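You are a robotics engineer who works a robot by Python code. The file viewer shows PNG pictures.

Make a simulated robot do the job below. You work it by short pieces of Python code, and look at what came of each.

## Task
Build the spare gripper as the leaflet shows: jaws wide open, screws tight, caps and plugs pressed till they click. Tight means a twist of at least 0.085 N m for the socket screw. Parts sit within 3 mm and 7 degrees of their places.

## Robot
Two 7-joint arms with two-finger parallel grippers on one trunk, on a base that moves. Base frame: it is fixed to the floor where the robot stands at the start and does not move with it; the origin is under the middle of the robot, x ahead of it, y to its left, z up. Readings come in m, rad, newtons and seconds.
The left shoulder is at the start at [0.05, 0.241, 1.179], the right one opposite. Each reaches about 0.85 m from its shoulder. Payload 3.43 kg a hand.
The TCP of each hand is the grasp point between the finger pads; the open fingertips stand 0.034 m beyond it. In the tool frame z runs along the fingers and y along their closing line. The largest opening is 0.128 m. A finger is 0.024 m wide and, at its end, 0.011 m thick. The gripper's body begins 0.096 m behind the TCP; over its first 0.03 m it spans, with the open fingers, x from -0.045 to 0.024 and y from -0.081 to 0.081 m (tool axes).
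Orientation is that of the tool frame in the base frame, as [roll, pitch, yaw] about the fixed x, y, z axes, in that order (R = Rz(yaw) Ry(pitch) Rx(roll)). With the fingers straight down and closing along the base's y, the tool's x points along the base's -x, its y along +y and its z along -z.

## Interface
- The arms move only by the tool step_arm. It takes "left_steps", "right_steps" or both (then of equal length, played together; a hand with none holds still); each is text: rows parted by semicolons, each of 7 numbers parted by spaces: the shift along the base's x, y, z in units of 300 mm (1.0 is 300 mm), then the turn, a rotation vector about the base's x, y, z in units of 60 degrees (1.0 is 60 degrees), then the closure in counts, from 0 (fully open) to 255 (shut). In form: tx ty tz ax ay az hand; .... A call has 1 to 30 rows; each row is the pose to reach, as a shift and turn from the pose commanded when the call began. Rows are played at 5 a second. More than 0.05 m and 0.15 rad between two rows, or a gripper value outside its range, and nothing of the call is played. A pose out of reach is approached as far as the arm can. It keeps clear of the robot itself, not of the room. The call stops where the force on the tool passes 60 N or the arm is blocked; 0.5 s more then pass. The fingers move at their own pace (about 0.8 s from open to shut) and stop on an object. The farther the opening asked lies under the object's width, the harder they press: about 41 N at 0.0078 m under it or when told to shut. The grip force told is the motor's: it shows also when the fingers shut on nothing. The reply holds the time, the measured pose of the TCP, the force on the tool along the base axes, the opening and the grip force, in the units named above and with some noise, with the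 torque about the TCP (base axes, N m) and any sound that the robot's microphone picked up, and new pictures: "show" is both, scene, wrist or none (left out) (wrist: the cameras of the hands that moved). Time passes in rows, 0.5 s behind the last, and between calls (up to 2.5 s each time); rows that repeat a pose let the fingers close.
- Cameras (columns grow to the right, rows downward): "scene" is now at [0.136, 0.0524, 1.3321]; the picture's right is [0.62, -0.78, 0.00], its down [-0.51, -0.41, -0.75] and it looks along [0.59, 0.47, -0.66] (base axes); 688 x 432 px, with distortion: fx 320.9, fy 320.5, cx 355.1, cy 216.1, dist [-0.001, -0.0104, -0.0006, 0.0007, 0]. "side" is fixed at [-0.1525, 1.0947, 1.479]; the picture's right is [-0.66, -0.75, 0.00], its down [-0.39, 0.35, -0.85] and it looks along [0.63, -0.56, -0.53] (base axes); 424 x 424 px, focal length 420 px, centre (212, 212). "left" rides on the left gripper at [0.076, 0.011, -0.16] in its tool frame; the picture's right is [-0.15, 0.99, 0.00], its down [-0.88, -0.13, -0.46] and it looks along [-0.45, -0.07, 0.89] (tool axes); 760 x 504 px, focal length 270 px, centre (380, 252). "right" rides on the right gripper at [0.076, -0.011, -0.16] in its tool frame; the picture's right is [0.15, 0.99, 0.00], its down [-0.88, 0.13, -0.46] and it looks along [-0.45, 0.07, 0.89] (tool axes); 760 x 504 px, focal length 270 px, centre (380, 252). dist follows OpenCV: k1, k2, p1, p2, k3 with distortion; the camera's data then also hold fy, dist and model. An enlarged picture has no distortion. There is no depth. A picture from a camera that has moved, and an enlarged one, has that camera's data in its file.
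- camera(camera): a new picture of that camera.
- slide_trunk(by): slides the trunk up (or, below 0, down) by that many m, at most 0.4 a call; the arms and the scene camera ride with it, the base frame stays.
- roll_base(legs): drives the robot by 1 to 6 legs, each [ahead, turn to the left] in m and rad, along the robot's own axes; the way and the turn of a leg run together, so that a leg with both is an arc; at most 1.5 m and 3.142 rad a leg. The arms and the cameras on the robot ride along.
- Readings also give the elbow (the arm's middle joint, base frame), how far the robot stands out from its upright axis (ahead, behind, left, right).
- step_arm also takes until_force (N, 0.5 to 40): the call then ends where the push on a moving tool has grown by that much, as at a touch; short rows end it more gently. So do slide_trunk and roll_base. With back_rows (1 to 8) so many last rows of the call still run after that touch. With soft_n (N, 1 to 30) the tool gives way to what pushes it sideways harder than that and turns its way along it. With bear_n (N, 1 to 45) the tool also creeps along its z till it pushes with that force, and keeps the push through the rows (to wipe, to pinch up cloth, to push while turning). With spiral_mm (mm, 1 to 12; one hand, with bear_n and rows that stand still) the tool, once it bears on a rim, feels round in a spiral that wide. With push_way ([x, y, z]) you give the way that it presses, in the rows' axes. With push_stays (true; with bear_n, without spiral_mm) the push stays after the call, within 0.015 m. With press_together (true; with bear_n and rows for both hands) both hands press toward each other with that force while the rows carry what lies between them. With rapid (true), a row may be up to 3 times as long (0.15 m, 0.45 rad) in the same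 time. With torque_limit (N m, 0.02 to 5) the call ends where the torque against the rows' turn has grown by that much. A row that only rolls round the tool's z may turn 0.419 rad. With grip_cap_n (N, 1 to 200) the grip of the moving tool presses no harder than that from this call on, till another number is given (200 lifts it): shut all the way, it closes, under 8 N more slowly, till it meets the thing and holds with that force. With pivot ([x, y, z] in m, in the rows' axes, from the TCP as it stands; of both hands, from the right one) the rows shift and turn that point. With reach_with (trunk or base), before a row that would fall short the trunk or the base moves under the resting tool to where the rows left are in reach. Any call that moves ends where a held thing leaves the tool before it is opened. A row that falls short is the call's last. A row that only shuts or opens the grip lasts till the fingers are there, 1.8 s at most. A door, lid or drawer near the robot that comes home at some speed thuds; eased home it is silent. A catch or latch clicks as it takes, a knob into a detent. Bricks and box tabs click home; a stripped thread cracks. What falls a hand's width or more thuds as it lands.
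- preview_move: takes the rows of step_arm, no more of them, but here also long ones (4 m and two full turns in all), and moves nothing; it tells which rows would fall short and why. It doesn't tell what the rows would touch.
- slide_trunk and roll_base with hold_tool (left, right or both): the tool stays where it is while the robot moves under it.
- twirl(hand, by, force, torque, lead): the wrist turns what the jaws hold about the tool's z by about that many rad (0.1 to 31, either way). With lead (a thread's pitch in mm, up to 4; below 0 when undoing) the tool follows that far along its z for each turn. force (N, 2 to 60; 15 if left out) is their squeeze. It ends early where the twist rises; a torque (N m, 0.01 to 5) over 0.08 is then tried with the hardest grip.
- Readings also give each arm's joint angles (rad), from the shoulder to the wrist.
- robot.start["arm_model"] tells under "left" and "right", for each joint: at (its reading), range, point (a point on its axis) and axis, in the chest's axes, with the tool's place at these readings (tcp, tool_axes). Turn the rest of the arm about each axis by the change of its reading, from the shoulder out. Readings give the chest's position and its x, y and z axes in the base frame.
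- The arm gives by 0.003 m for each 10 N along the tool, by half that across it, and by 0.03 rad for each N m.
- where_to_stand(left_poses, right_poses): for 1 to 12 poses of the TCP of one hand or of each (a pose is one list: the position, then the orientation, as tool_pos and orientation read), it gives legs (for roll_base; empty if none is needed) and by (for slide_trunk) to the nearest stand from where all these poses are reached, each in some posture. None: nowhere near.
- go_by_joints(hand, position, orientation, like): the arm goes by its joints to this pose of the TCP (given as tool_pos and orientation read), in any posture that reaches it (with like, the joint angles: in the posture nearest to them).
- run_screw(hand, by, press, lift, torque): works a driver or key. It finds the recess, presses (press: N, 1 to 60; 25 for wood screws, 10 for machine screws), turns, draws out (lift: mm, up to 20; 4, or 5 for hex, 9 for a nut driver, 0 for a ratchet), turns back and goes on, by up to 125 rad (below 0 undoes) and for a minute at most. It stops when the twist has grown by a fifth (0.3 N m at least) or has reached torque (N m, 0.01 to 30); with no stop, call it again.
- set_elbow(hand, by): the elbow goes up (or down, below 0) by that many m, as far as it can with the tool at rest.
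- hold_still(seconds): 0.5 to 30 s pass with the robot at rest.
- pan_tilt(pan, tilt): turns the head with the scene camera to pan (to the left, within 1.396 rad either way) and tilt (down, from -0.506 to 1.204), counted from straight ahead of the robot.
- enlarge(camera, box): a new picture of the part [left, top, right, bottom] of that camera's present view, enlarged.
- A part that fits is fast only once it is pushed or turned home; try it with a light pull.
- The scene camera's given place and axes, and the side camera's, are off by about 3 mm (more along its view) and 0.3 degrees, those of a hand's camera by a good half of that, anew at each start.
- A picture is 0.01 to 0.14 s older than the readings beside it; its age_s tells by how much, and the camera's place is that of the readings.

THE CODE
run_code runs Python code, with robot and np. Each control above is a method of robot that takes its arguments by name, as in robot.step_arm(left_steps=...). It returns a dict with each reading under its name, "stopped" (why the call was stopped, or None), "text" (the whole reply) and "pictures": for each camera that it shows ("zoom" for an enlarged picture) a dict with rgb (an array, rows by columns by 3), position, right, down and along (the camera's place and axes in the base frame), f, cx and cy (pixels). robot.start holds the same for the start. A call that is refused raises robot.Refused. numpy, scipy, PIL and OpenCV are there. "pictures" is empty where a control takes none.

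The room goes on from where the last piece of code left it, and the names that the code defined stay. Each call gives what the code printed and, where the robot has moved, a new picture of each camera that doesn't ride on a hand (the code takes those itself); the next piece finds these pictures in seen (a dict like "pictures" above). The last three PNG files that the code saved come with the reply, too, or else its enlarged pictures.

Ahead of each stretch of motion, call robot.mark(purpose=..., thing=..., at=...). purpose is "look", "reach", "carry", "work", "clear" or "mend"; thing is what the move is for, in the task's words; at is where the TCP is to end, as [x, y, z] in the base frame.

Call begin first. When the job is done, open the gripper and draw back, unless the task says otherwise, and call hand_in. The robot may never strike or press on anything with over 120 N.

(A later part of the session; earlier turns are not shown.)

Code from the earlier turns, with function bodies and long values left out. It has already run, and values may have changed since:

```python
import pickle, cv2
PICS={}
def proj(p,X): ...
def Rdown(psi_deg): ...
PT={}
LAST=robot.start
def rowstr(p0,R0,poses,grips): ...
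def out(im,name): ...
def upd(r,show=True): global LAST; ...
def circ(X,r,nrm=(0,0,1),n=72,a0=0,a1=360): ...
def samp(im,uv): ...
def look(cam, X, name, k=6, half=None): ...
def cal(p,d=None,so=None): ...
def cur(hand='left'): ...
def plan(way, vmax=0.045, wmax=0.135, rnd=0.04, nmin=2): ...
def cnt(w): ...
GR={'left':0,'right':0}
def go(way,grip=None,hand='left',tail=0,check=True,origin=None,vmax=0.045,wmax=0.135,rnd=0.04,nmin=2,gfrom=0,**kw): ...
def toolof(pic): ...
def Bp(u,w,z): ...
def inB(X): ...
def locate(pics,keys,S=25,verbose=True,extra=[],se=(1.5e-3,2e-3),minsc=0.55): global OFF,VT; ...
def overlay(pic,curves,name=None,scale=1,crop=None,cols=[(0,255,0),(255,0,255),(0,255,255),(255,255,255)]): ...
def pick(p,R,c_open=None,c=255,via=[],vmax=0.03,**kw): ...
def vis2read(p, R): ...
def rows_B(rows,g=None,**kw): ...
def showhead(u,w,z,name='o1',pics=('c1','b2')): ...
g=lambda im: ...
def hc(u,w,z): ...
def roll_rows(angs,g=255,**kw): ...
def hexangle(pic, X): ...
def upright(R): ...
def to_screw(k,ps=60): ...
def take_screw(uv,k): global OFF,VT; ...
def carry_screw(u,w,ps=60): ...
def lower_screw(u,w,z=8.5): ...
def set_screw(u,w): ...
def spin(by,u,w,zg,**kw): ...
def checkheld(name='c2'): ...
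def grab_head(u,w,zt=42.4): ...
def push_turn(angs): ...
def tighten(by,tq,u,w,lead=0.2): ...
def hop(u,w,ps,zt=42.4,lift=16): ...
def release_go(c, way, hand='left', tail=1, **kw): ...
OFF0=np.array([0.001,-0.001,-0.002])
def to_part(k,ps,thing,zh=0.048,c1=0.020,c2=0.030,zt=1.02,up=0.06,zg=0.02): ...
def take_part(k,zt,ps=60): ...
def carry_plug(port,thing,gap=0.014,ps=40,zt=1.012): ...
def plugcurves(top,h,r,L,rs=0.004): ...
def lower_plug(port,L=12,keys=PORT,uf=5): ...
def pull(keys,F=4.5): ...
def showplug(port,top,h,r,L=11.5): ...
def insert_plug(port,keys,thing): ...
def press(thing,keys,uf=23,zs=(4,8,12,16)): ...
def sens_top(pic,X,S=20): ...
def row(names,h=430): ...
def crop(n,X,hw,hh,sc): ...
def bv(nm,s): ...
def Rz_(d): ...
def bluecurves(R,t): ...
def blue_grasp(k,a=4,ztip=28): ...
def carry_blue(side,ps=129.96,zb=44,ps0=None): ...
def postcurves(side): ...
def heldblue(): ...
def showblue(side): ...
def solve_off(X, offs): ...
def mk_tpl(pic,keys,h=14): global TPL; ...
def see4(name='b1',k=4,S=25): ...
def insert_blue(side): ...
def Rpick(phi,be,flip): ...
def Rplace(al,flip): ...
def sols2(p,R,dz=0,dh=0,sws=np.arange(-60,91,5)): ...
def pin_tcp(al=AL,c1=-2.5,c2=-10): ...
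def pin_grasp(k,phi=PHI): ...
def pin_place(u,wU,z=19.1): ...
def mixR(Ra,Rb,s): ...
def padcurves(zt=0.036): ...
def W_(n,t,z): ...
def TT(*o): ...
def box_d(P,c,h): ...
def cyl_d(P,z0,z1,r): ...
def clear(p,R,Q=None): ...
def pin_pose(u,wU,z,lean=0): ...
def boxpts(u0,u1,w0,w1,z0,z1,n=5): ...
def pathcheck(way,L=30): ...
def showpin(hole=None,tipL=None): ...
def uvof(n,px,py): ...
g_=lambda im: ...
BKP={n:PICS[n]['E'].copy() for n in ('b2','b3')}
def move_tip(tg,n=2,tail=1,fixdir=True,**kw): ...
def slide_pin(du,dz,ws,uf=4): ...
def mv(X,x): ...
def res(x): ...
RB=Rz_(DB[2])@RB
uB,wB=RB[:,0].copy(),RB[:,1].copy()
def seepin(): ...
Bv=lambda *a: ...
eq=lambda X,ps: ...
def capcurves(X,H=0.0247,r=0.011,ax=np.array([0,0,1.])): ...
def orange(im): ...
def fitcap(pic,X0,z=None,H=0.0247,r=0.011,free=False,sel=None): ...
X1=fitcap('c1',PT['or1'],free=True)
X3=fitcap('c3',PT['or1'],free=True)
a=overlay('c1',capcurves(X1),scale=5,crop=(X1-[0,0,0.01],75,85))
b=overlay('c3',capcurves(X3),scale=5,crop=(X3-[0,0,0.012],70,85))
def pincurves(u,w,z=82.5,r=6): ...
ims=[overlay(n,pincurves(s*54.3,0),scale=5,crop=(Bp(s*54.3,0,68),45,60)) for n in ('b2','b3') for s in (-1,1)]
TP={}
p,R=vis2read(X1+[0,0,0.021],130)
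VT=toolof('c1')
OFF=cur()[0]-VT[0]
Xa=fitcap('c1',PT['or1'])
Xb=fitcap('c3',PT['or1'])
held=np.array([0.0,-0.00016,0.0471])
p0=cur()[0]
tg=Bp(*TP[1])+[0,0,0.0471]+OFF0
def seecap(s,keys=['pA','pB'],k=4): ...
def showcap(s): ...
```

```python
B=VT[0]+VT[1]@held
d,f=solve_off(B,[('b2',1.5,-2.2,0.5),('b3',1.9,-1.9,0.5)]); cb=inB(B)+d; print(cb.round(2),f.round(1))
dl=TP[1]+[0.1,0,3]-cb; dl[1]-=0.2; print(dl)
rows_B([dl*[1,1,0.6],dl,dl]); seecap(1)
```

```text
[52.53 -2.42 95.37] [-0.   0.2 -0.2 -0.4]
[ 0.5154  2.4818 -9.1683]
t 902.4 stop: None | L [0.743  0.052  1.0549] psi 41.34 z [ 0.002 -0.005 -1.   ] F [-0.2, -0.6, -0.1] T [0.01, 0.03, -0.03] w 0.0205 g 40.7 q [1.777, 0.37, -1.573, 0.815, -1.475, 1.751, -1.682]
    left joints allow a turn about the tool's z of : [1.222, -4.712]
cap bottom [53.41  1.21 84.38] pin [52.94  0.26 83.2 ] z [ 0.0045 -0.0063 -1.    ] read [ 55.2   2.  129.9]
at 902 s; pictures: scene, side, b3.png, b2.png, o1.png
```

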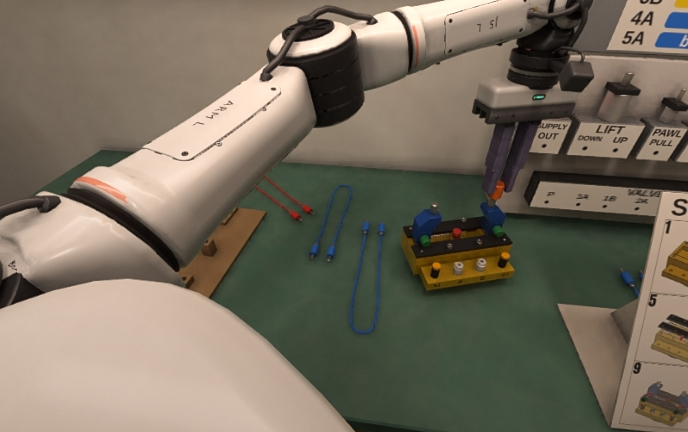

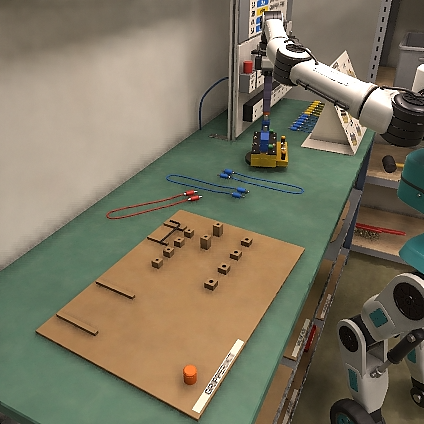

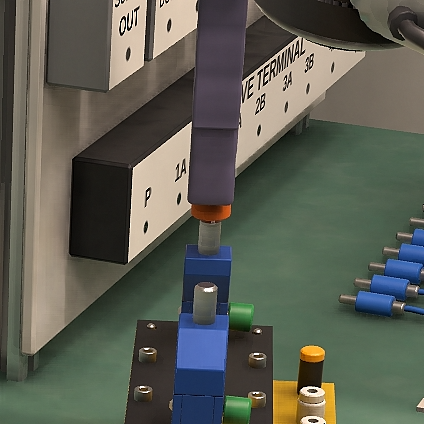

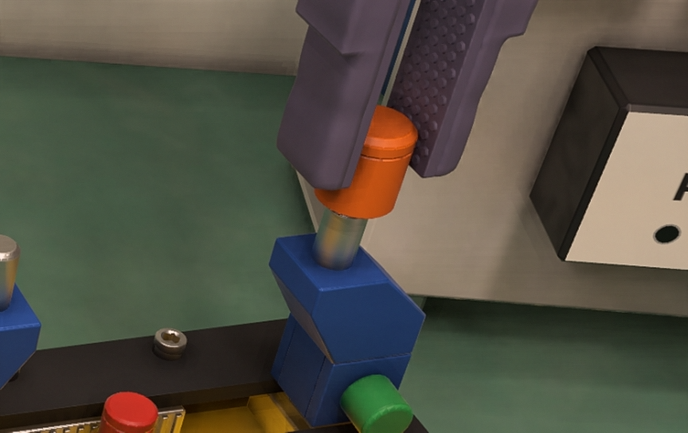

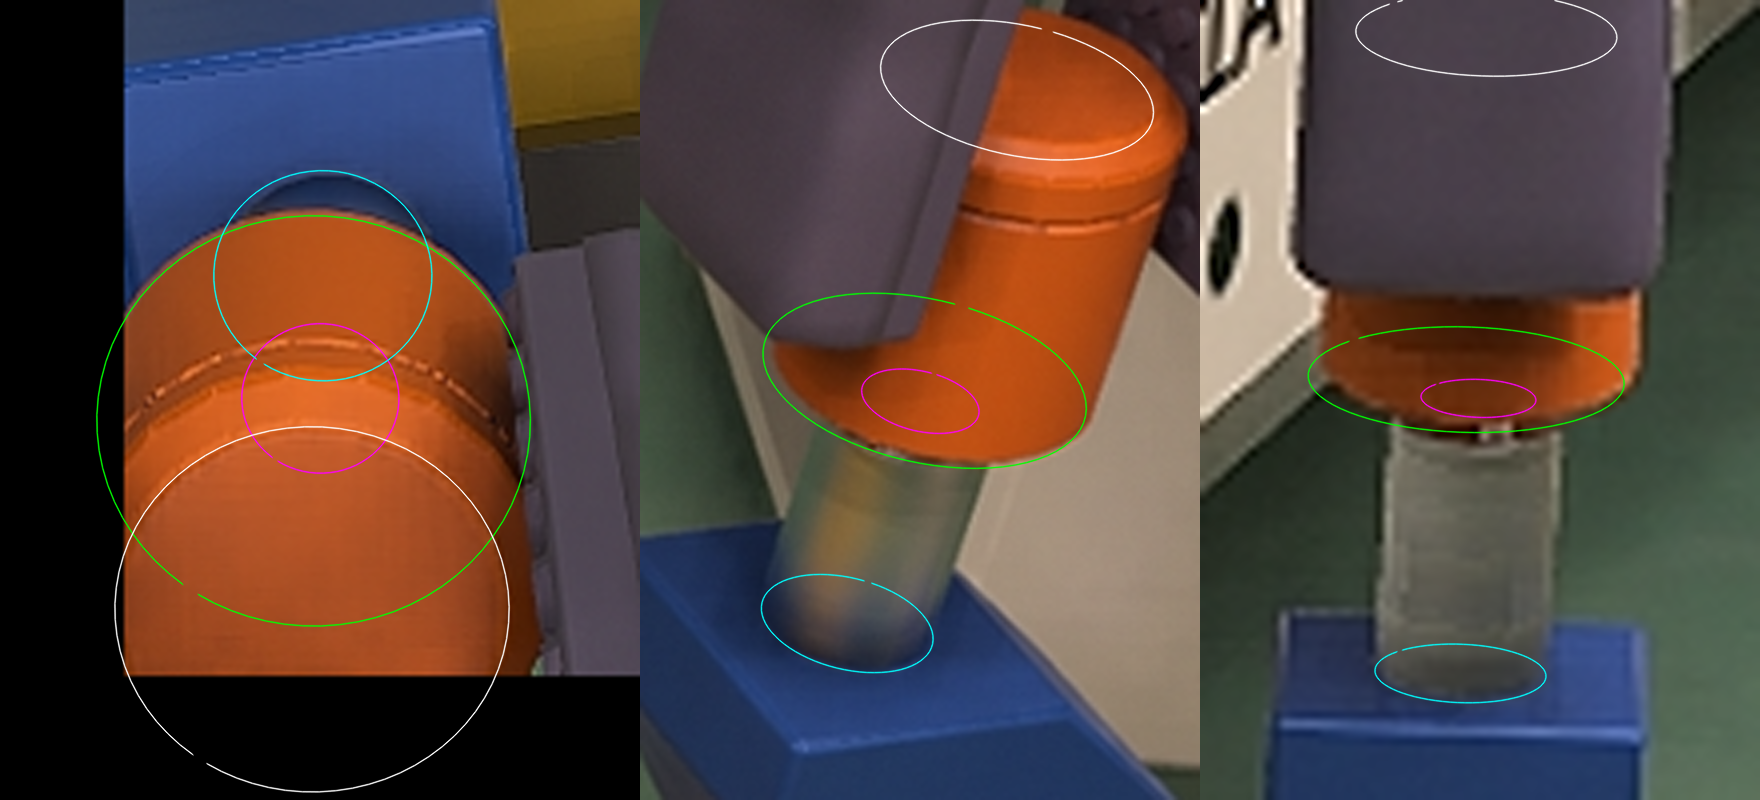

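```python
robot.mark(purpose='carry',thing='orange cap',at=[float(v) for v in cur()[0]-[0,0,0.022]])
rows_B([(0,0.05,-z) for z in (2,5,9,14,18,22,25)],until_force=5); seecap(1)
```

```text
t 903.8 stop: stopped in row 4 (left hand): the force on the tool changed by as much as was asked; the commanded pose now lies on the row's line, as far along as the tool got | L [0.7423 0.0539 1.051 ] psi 41.34 z [-0.001 -0.005 -1.   ] F [-2.1, 0.5, 2.3] T [0.04, 0.04, 0.0] w 0.0205 g 41.3 q [1.77, 0.37, -1.573, 0.813, -1.478, 1.747, -1.684]
    left joints allow a turn about the tool's z of : [1.222, -4.712]
    stopped in row 4 (left hand) : the force on the tool changed by as much as was asked; the commanded pose now lies on the row's line, as far along as the tool got
cap bottom [53.26  1.78 80.61] pin [52.94  0.26 83.2 ] z [ 0.0029 -0.0068 -1.    ] read [ 53.3   2.8 126. ]
at 904 s; pictures: scene, side, b3.png, b2.png, o1.png
```

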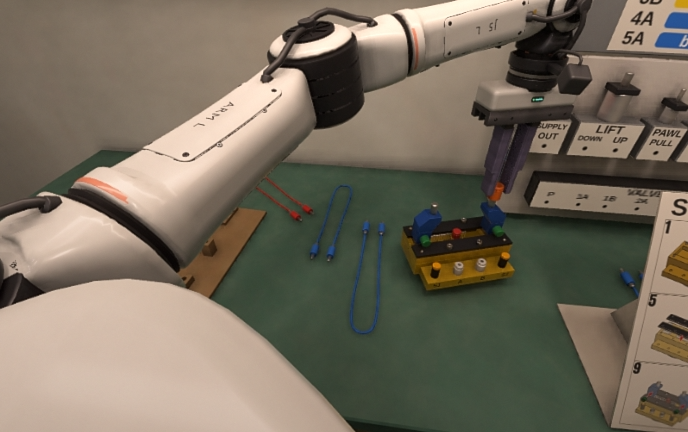

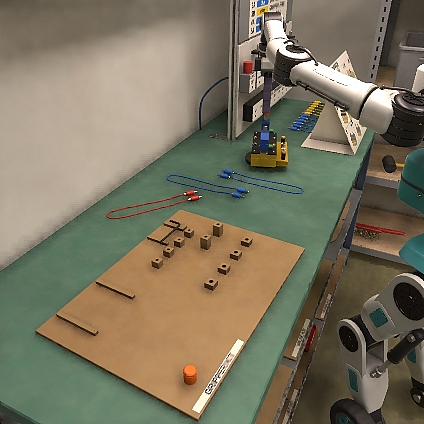

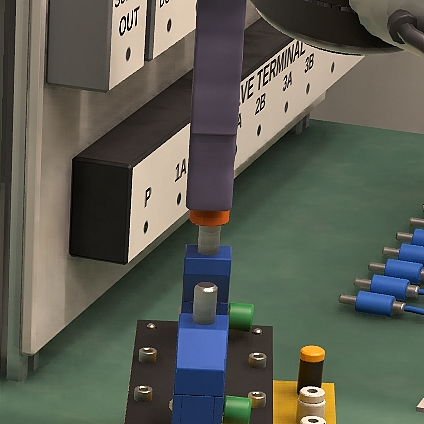

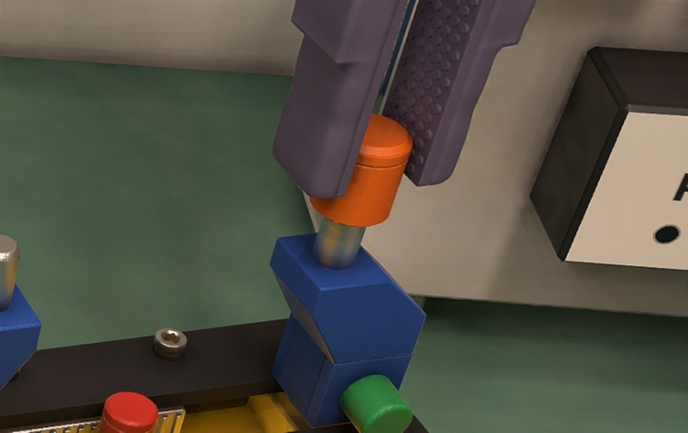

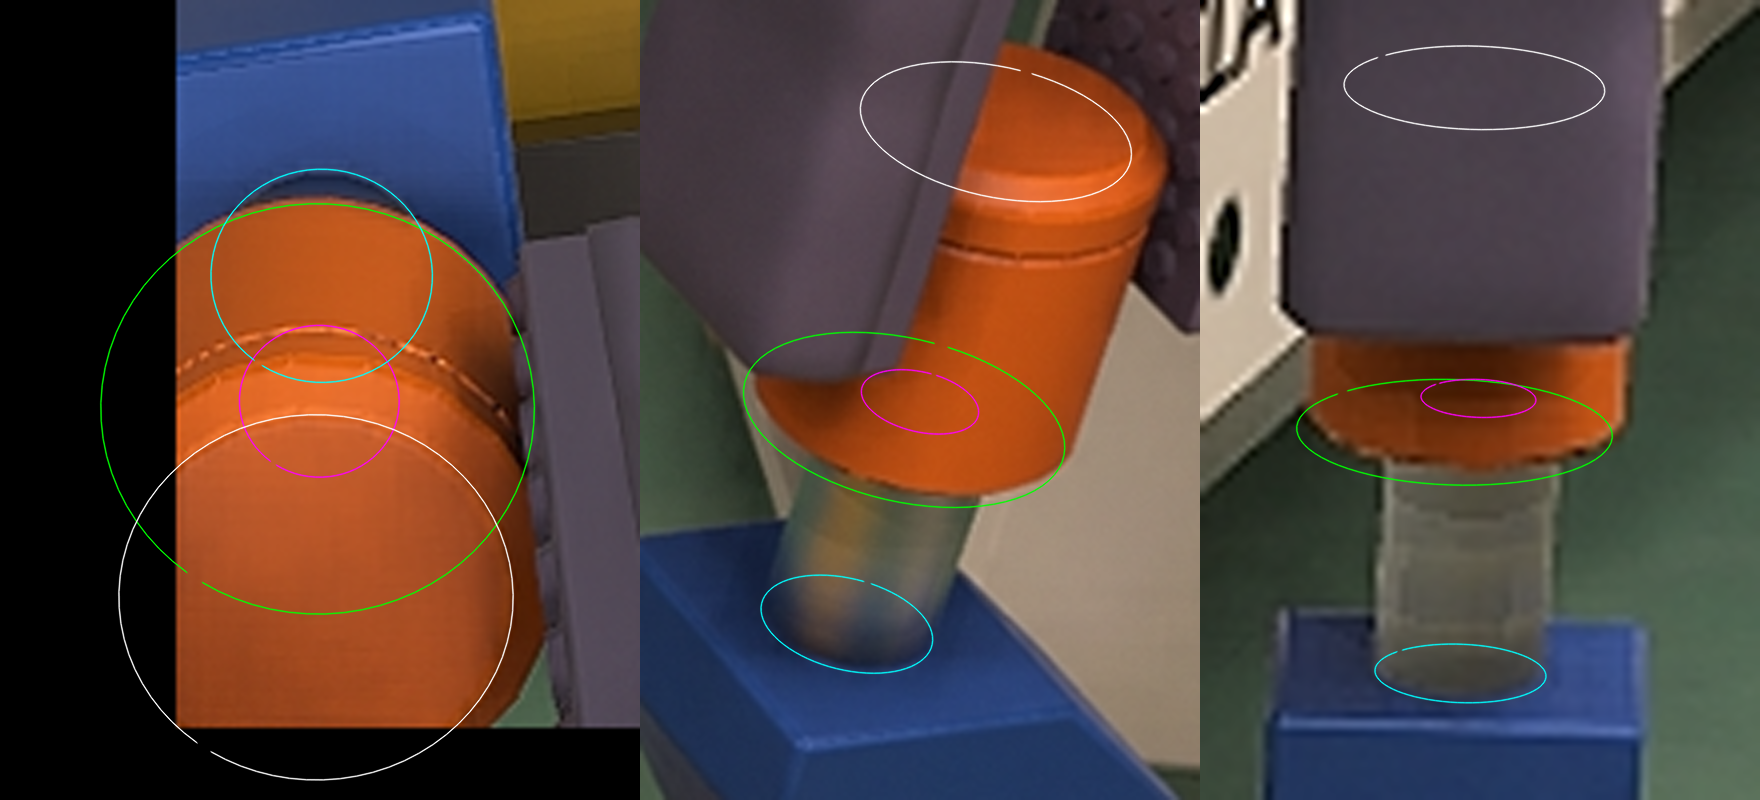

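```python
B=VT[0]+VT[1]@held
d,f=solve_off(B,[('b2',2.2,-2.8,0.5),('b3',1.7,-2.2,0.5)]); cb=inB(B)+d; print(cb.round(2),f.round(1),RB.T@np.array(LAST['left_force']))
rows_B([(-0.5,-0.7,0.3)]+[(-0.5,-0.7,-z) for z in (1,3,6,10,14,18,21)],until_force=6); seecap(1); print(RB.T@np.array(LAST['left_force']))
```

```text
[53.05  0.99 82.13] [-0.1  0.3 -0.2 -0.5] [-1.7501 -1.2638  2.3   ]
t 905.6 stop: None | L [0.7428 0.0534 1.0332] psi 41.34 z [ 0.002 -0.005 -1.   ] F [-1.8, 0.3, 4.3] T [0.04, 0.06, 0.02] w 0.0205 g 41.0 q [1.74, 0.387, -1.578, 0.85, -1.485, 1.714, -1.669]
    left joints allow a turn about the tool's z of : [1.222, -4.712]
    heard : snap
cap bottom [53.04  1.26 62.62] pin [52.94  0.26 83.2 ] z [ 0.0045 -0.0058 -1.    ] read [ 54.    2.8 108.2]
[-1.4027 -1.1672  4.3   ]
at 906 s; pictures: scene, side, b3.png, b2.png, o1.png
```

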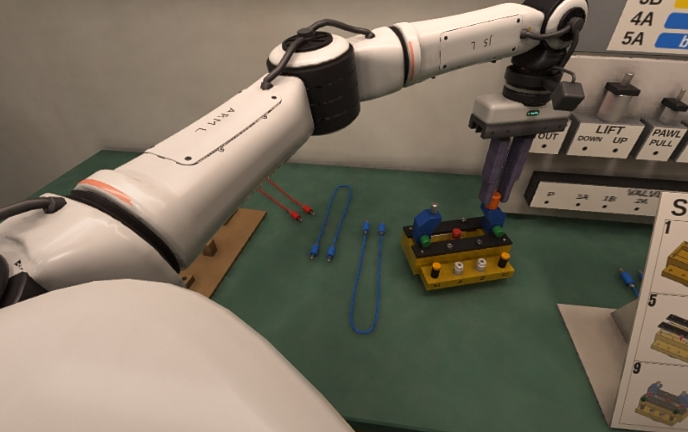

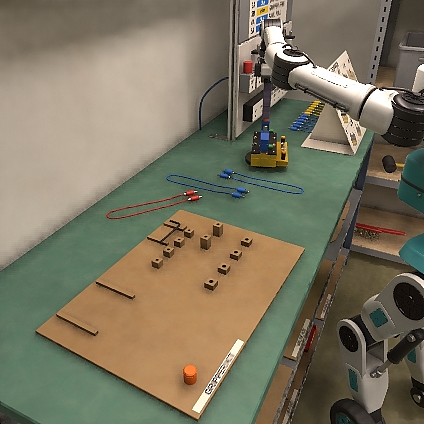

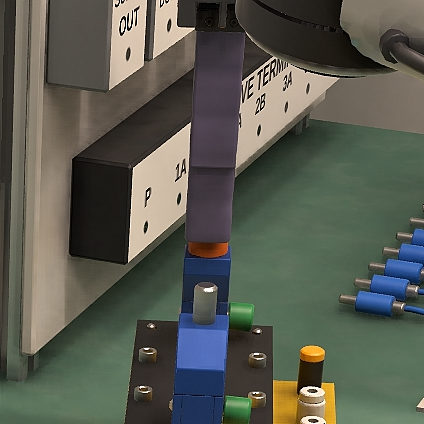

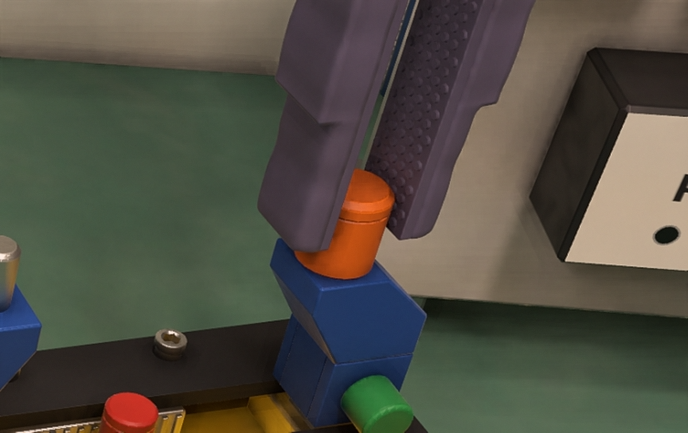

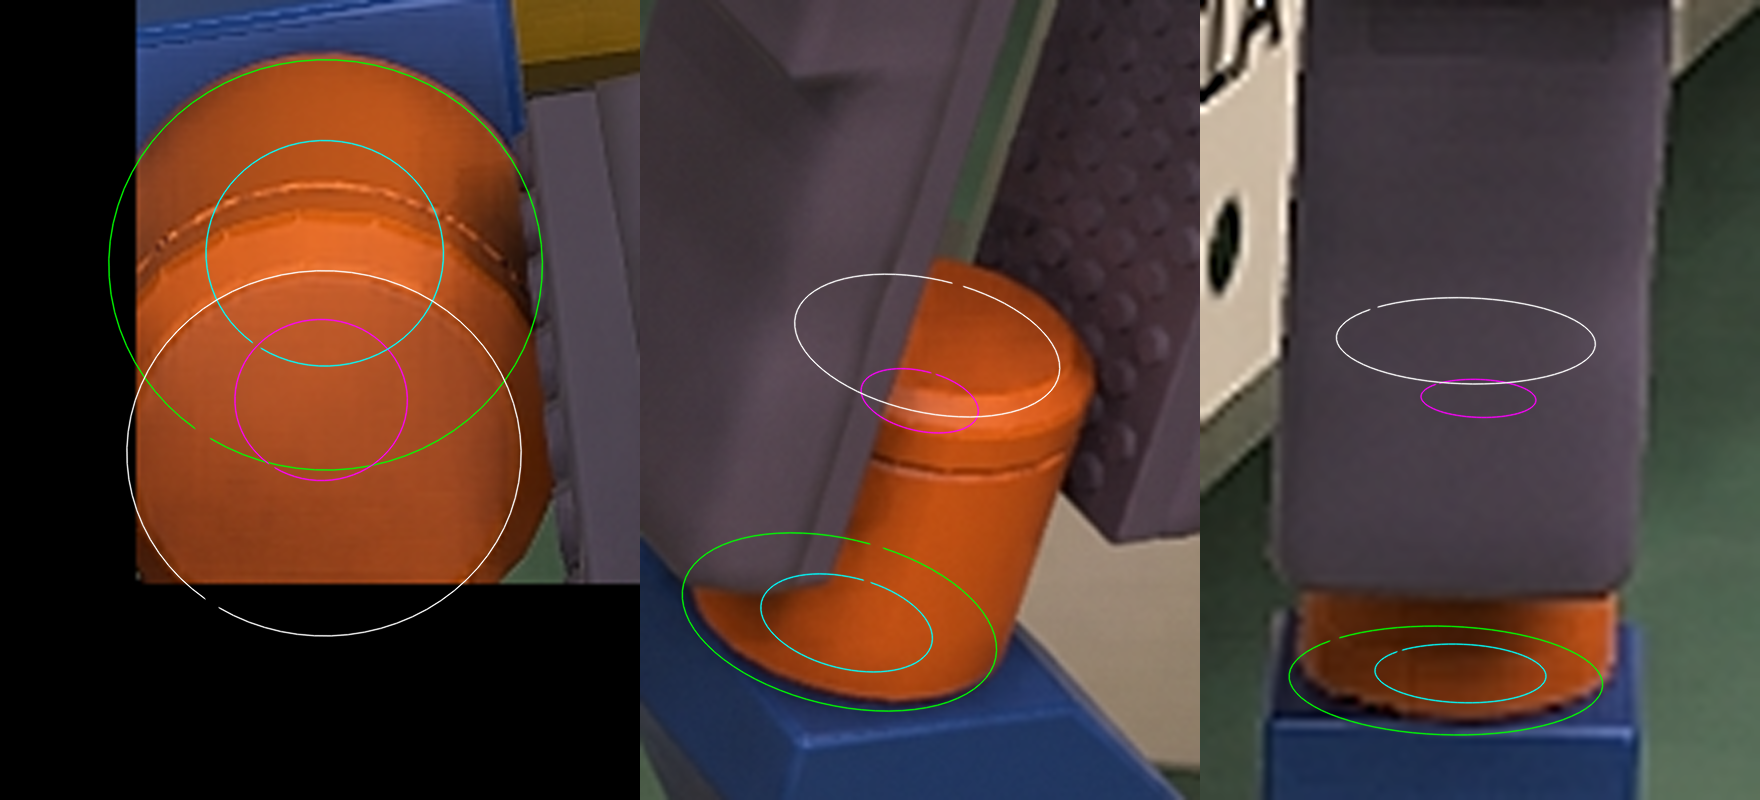

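```python
press('orange cap',['pA','pB'],uf=9,zs=(2,4,6,8))
ok=pull(['pA','pB'],F=3.5); print(ok); seecap(1)
```

```text
t 907.0 stop: stopped in row 4 (left hand): the force on the tool changed by as much as was asked; the commanded pose now lies on the row's line, as far along as the tool got | L [0.7428 0.0536 1.0332] psi 41.35 z [ 0.    -0.006 -1.   ] F [-1.0, 0.1, 3.1] T [0.0, 0.02, -0.03] w 0.0205 g 41.2 q [1.74, 0.389, -1.576, 0.85, -1.485, 1.714, -1.669]
    left joints allow a turn about the tool's z of : [1.222, -4.712]
    stopped in row 4 (left hand) : the force on the tool changed by as much as was asked; the commanded pose now lies on the row's line, as far along as the tool got
held at [52.89  1.35 62.41] psi 41.17 z [ 0.005  -0.0075 -1.    ] read [ 53.9   2.9 108.2]
t 907.6 stop: None | L [0.7424 0.0528 1.0343] psi 41.34 z [-0.001 -0.005 -1.   ] F [-0.3, 0.1, -0.7] T [-0.05, 0.04, 0.01] w 0.0205 g 41.3 q [1.744, 0.389, -1.574, 0.85, -1.485, 1.719, -1.667]
    left joints allow a turn about the tool's z of : [1.222, -4.712]
held at [52.84  1.45 63.89] psi 41.26 z [ 0.003  -0.0084 -1.    ] read [ 54.2   2.1 109.3]
asked 4.0 rise 1.48 Fz -0.7 None
False
cap bottom [52.85  1.45 63.93] pin [52.94  0.26 83.2 ] z [ 0.0029 -0.0084 -1.    ] read [ 54.2   2.1 109.3]
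at 908 s; pictures: scene, side, b3.png, b2.png, o1.png
```

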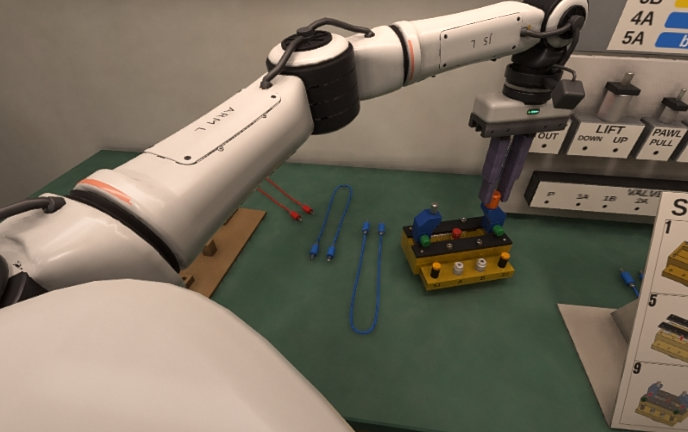

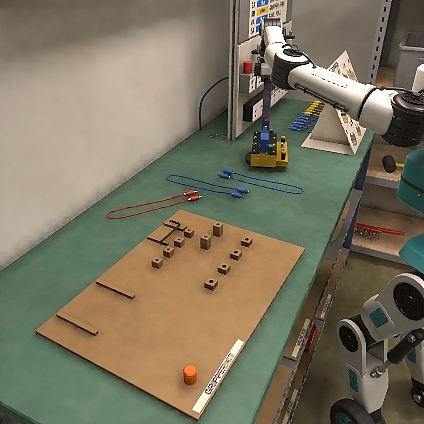

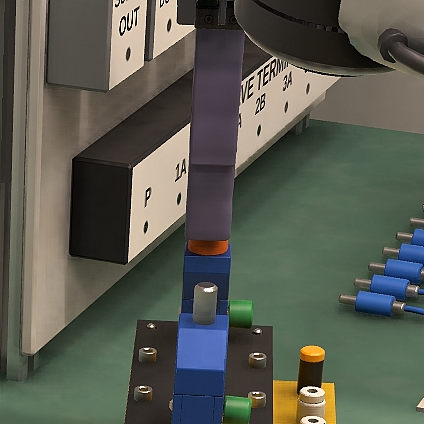

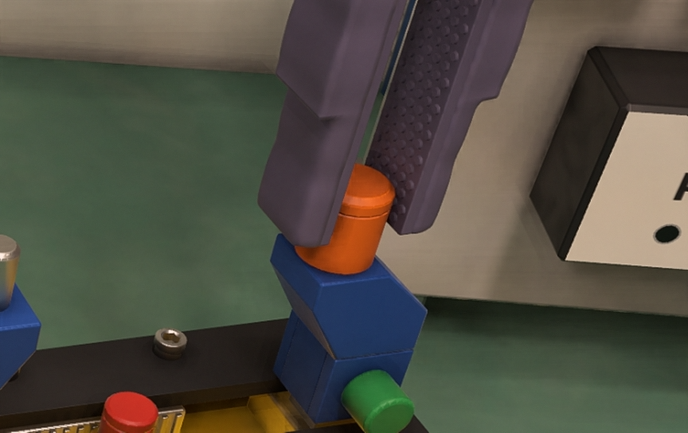

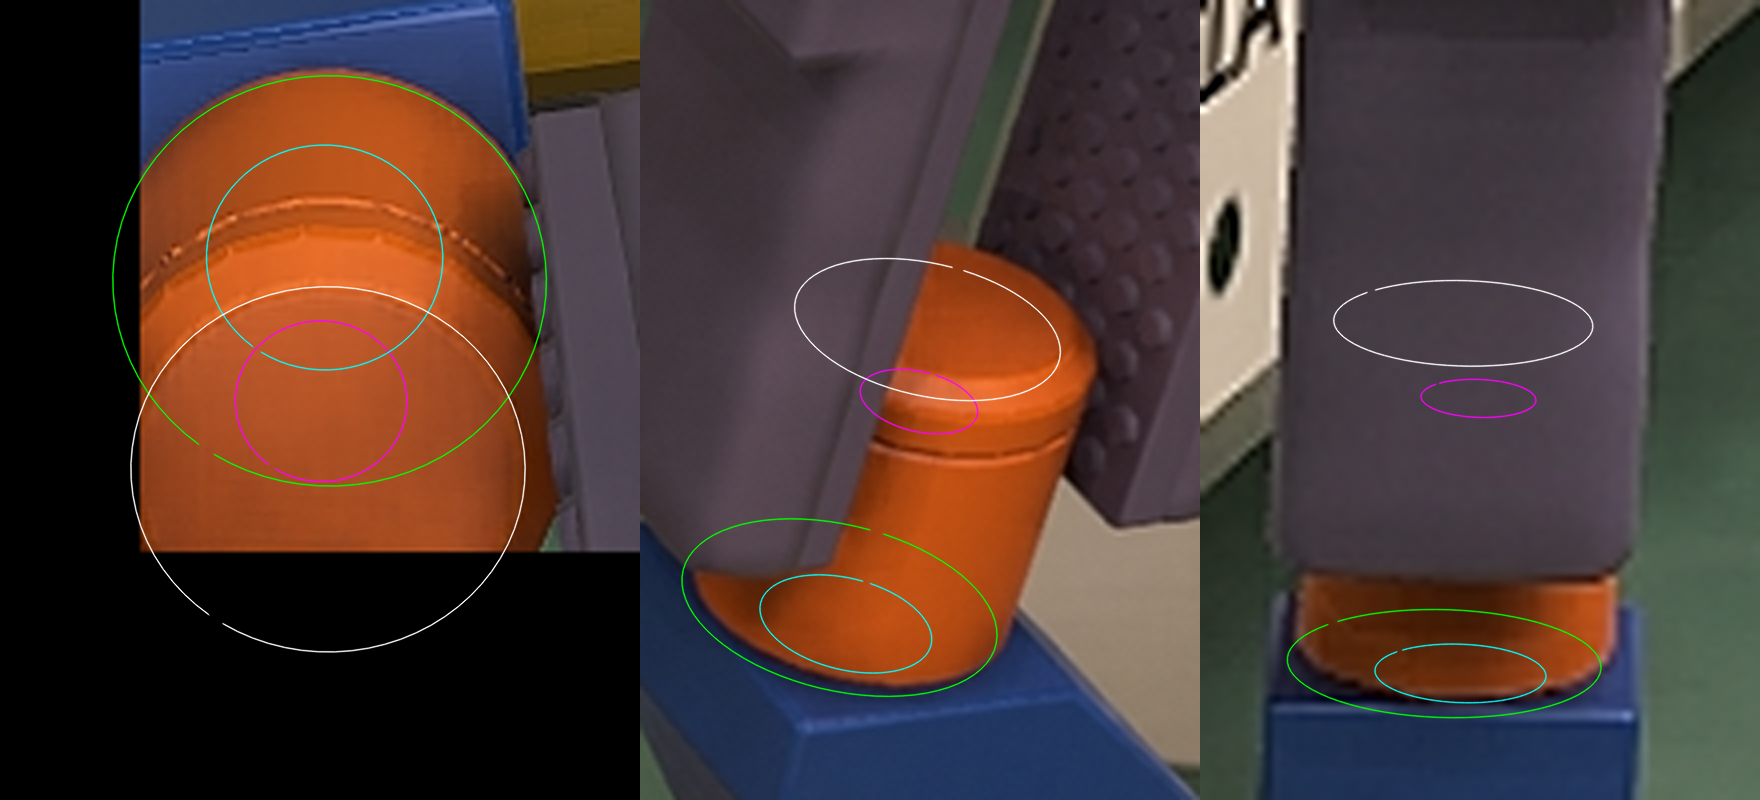

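```python
def ease_release(dz,c,way,grip2,gfrom,rnd=0.03,du=0):
    p0,R0=cur(); p1=p0+[0,0,dz]+du*uB
    w=[(p1,R0)]+[(np.array(p,float),R0 if R is None else Rdown(R) if np.isscalar(R) else R) for p,R in way]
    rows,wi=plan(w,0.045,0.135,rnd); allr=[(p1,R0)]*2+rows+[rows[-1]]; assert len(allr)<=30,len(allr)
    s=rowstr(p0,R0,allr,[GR['left'],c]+[grip2 if x>=gfrom else c for x in wi]+[grip2])
    t=robot.preview_move(left_steps=s)['text']
    if 'would fall short' in t: print('PREVIEW',t); raise RuntimeError('short')
    GR['left']=grip2; return upd(robot.step_arm(left_steps=s))
p0=cur()[0]; X=PT['or2']+OFF0*[0.5,0.5,0.5]
robot.mark(purpose='reach',thing='orange cap',at=[float(v) for v in PT['or2']+[0,0,0.021]])
ease_release(-0.002,cnt(0.034),[(p0+[0,0,0.05],None),(Bp(-70,0,160),45),([0.50,0.45,1.04],80),([X[0]+0.02,X[1]-0.03,0.995],130),(X+[0,0,0.054],130)],cnt(0.040),2,rnd=0.025)
look('left',PT['or2'],'c1',k=4); look('side',PT['or2']+[0,0,0.01],'c3',k=6)
VT=toolof('c1'); OFF=cur()[0]-VT[0]; print('OFF',OFF*1000,VT[1][:,2])
X1=fitcap('c1',PT['or2']); X3=fitcap('c3',PT['or2']); print(X1,X3,'in tool',VT[1].T@(X1-VT[0])*1000)
look('scene',[Bp(-90,-50,0),Bp(90,-50,0),Bp(-60,0,90),Bp(60,0,95)],'b2',k=6); look('side',Bp(-30,0,45),'b3',k=6)
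out(np.hstack([overlay('c1',capcurves(X1),scale=5,crop=(X1-[0,0,0.01],75,85)),overlay('c3',capcurves(X3),scale=5,crop=(X3-[0,0,0.012],70,85))]),'o1')
```

```text
t 913.9 stop: None | L [0.2022 0.8295 0.9478] psi -229.96 z [-0.001  0.002 -1.   ] F [0.7, -0.1, 0.6] T [0.0, 0.05, 0.03] w 0.0395 g 0.0 q [1.51, 2.108, -1.564, 0.504, -1.517, 1.576, -2.197]
    left joints allow a turn about the tool's z of : [0.698, -5.061]
OFF [-0.2212  0.6024 -0.9931] [-0.0013 -0.0025 -1.    ]
c1 shift [ 0.56 -0.69  0.18] score 0.37
c3 shift [ 0.07  0.21 -0.23] score 0.37
[0.2009 0.8275 0.894 ] [0.2005 0.8284 0.894 ] in tool [ 0.0667  1.8923 54.7982]
at 914 s; pictures: scene, side, b2.png, b3.png, o1.png
```

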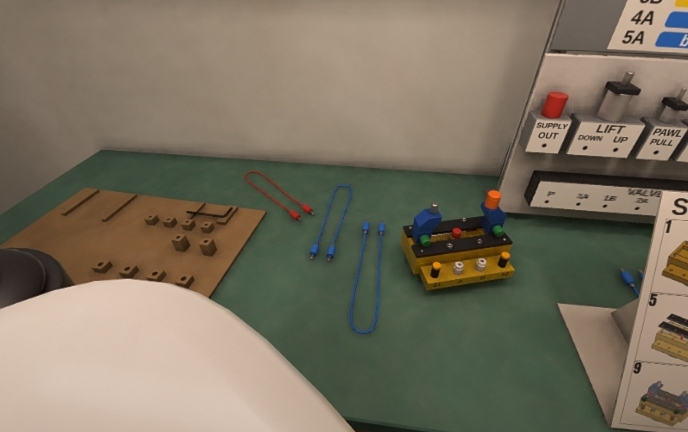

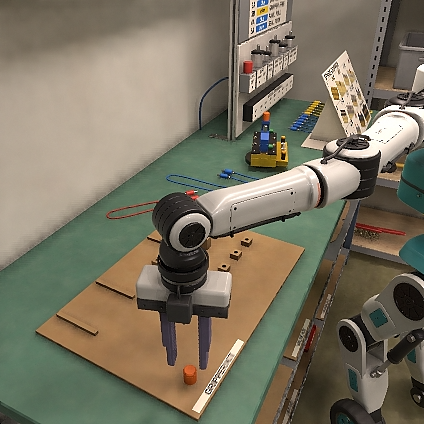

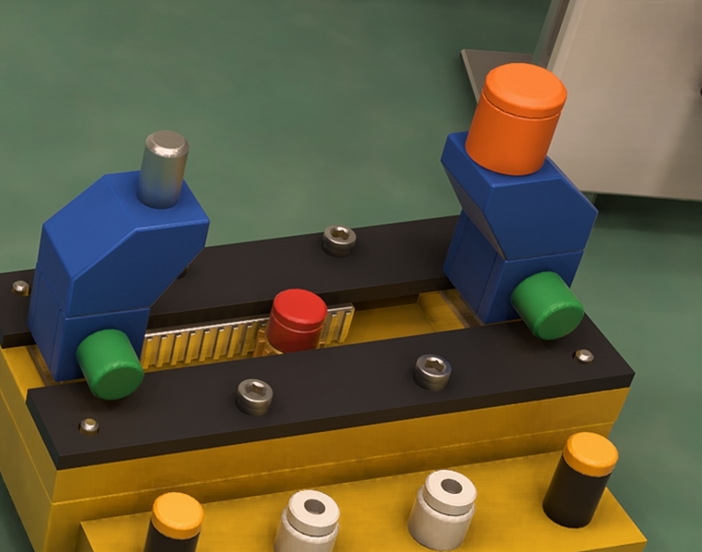

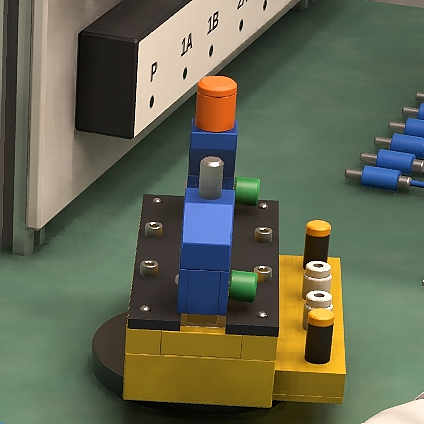

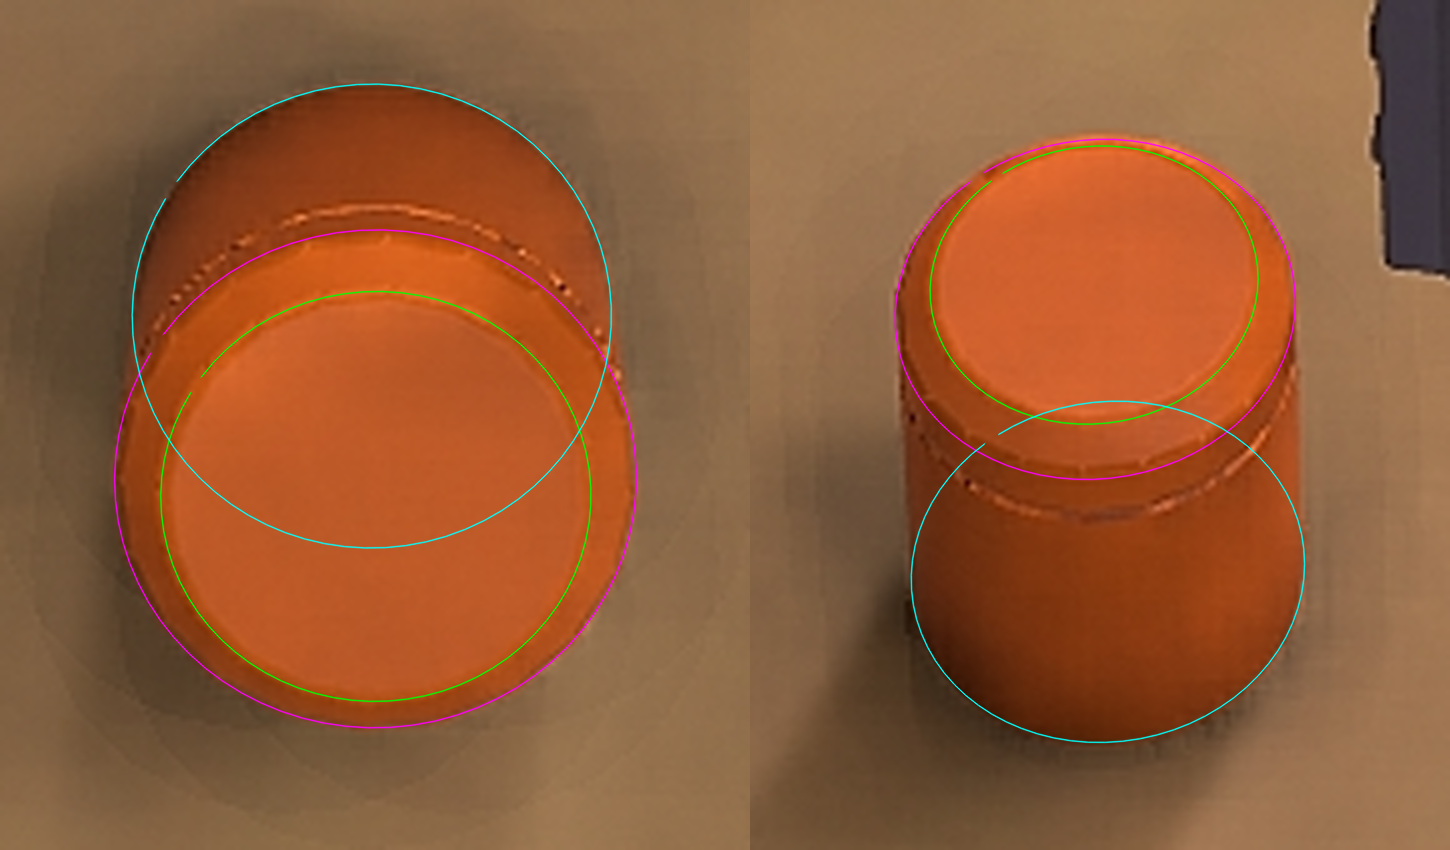

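```python
PT['or2']=X1
p,R=vis2read(X1+[0,0,0.021],130); pick(p,R,vmax=0.016)
look('left',PT['or2'],'c1',k=4); look('side',PT['or2'],'c3',k=6)
VT=toolof('c1'); OFF=cur()[0]-VT[0]; print('OFF',OFF*1000,VT[1][:,2],VT[0])
Xa=fitcap('c1',PT['or2']); Xb=fitcap('c3',PT['or2'])
print('in tool',VT[1].T@(Xa-VT[0])*1000,VT[1].T@(Xb-VT[0])*1000)
out(np.hstack([overlay('c1',capcurves(Xa),scale=5,crop=(Xa-[0,0,0.01],85,95)),overlay('c3',capcurves(Xb),scale=5,crop=(Xb-[0,0,0.008],80,95))]),'o1')
PICS['b2']['E']=BKP['b2']; PICS['b3']['E']=BKP['b3']
out(np.hstack([overlay(n,pincurves(TP[-1][0],TP[-1][1],TP[-1][2]),scale=6,crop=(Bp(-54.3,0,70),45,55)) for n in ('b2','b3')]),'o2')
```

```text
t 915.7 stop: None | L [0.2003 0.8251 0.9143] psi -229.68 z [ 0.006  0.006 -1.   ] F [0.1, -0.2, -0.3] T [0.0, 0.0, 0.0] w 0.0208 g 41.1 q [1.611, 2.145, -1.667, 0.565, -1.527, 1.511, -2.162]
    left_mean force : [0.11, 0.22, -0.18]
    right_mean force : [-0.24, 0.04, 0.34]
    left joints allow a turn about the tool's z of : [0.698, -5.061]
OFF [-1.2613 -1.2567 -0.3221] [ 0.0065  0.0059 -1.    ] [0.2016 0.8264 0.9146]
c1 shift [ 0.33 -0.23  0.12] score 0.32
c3 shift [-1.24  0.1   1.89] score 0.27
in tool [-0.8841 -0.1841 20.6248] [-2.1459  0.7957 20.6166]
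at 916 s; pictures: scene, side, c3.png, o1.png, o2.png
```

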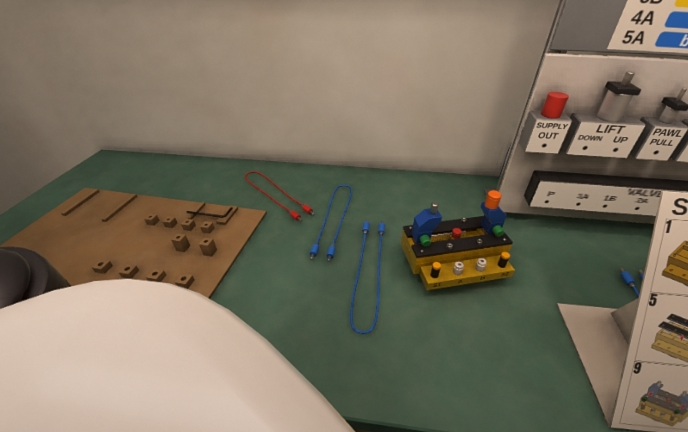

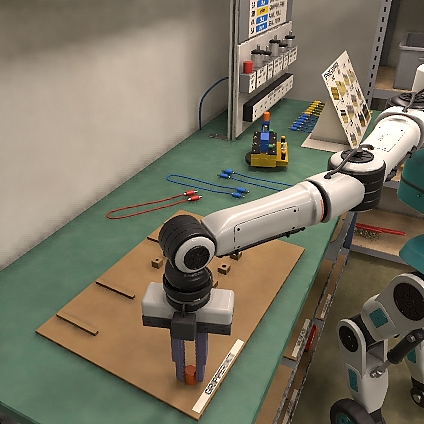

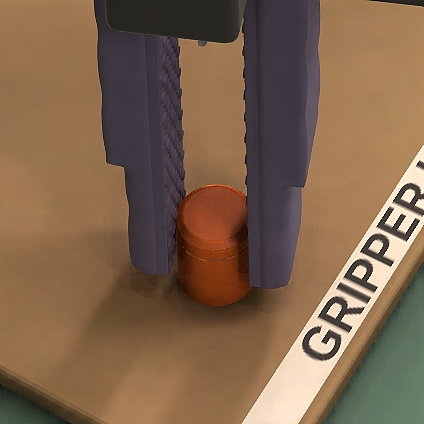

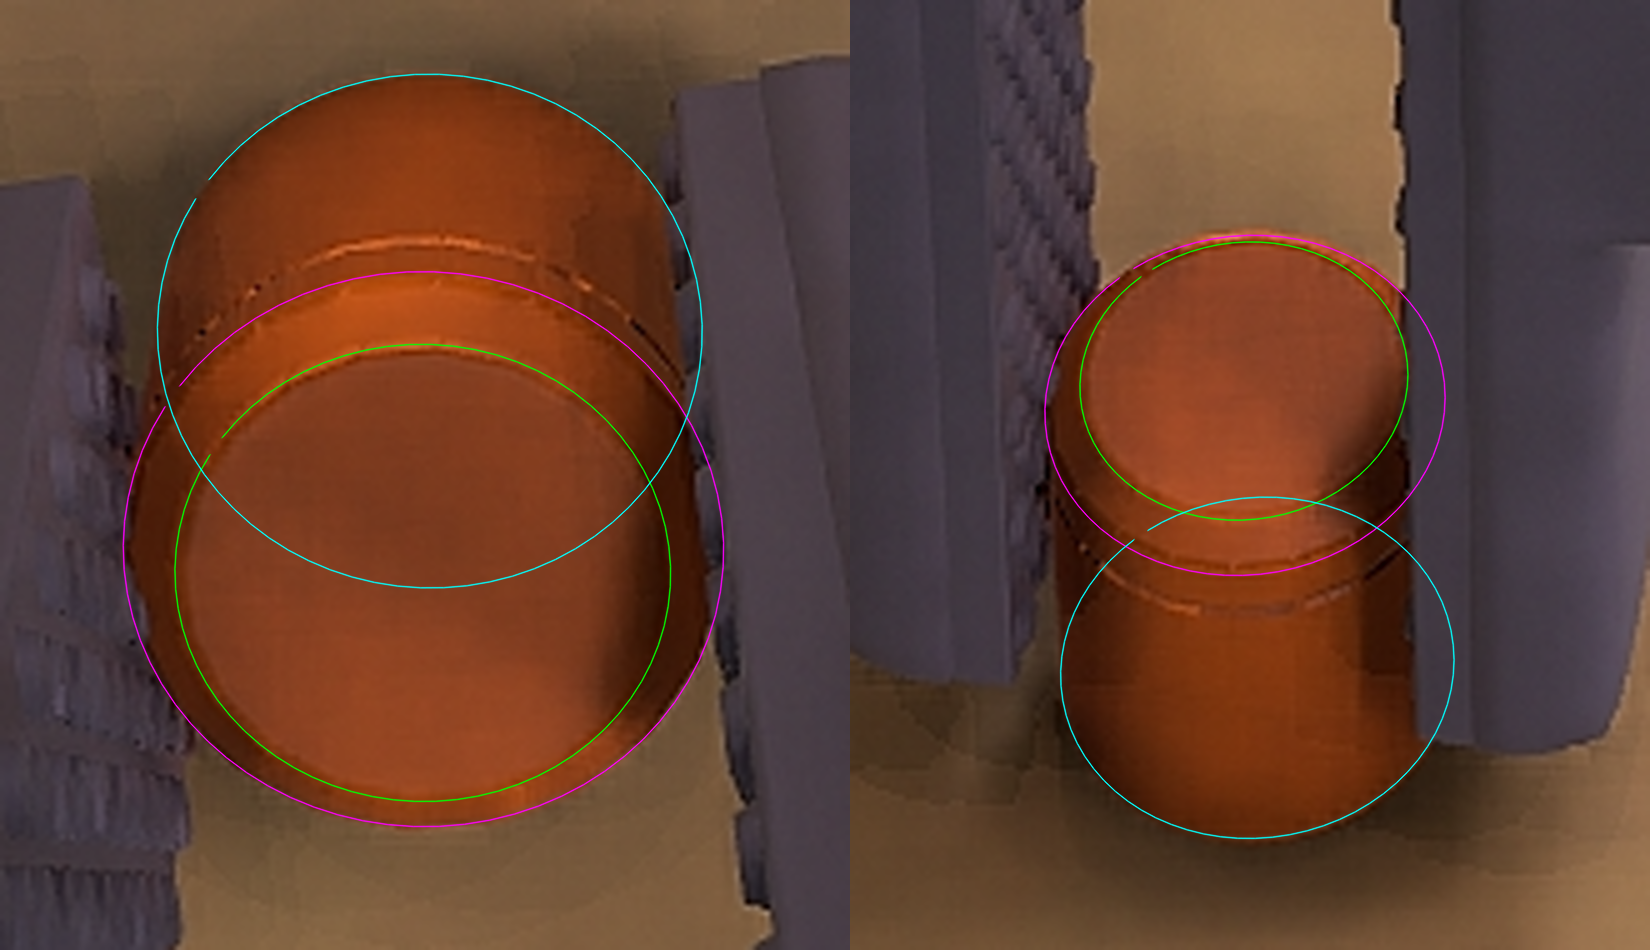

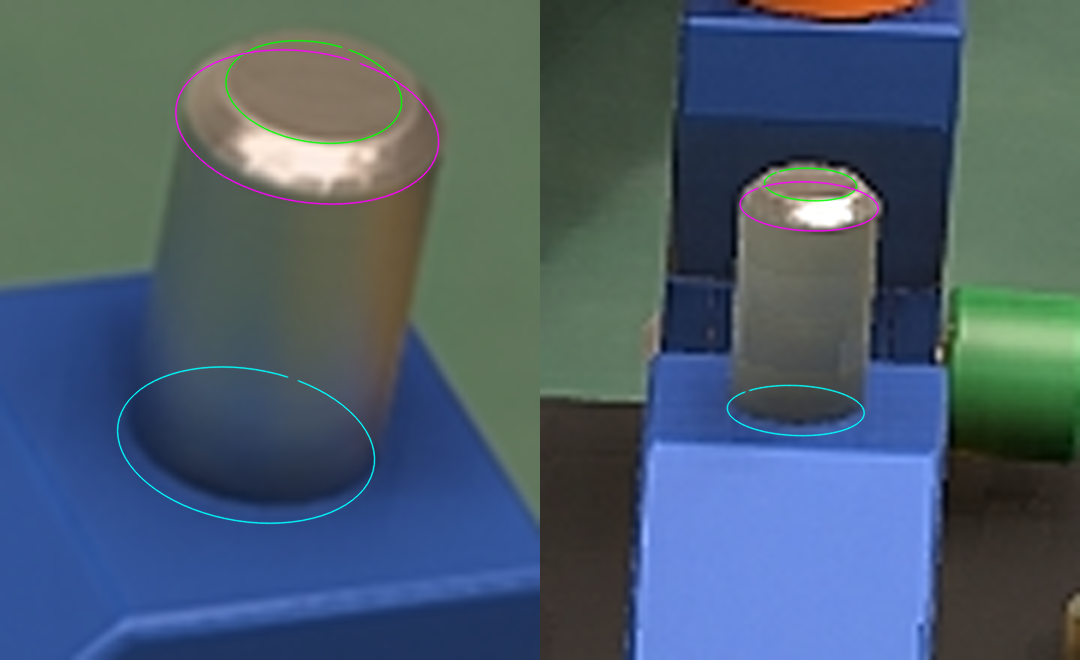

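```python
held=np.array([-0.0008,-0.0002,0.0453])
p0=cur()[0]; tg=Bp(*TP[-1])-Rdown(41)@held+OFF0*[1,1,1]+0.001*wB
robot.mark(purpose='carry',thing='orange cap',at=[float(v) for v in tg-[0,0,0.02]])
go([(p0+[0,0,0.05],None),([0.50,0.45,1.05],80),(tg+[0,0,0.036]-0.03*uB,41),(tg+[0,0,0.028],41),(tg+[0,0,0.010],41)],rnd=0.02,tail=1)
seecap(-1)
```

```text
t 920.7 stop: None | L [0.6694 0.1353 1.0647] psi 41.06 z [-0.001  0.006 -1.   ] F [0.9, -0.1, -0.1] T [0.01, 0.02, -0.02] w 0.0208 g 40.7 q [1.813, 0.773, -1.545, 1.412, -1.429, 1.798, -1.487]
    left joints allow a turn about the tool's z of : [1.396, -4.538]
cap bottom [-57.23   1.54  96.03] pin [-53.98   0.58  83.34] z [-0.0066 -0.0007 -1.    ] read [-56.    0.7 139.7]
at 921 s; pictures: scene, side, b3.png, b2.png, o1.png
```

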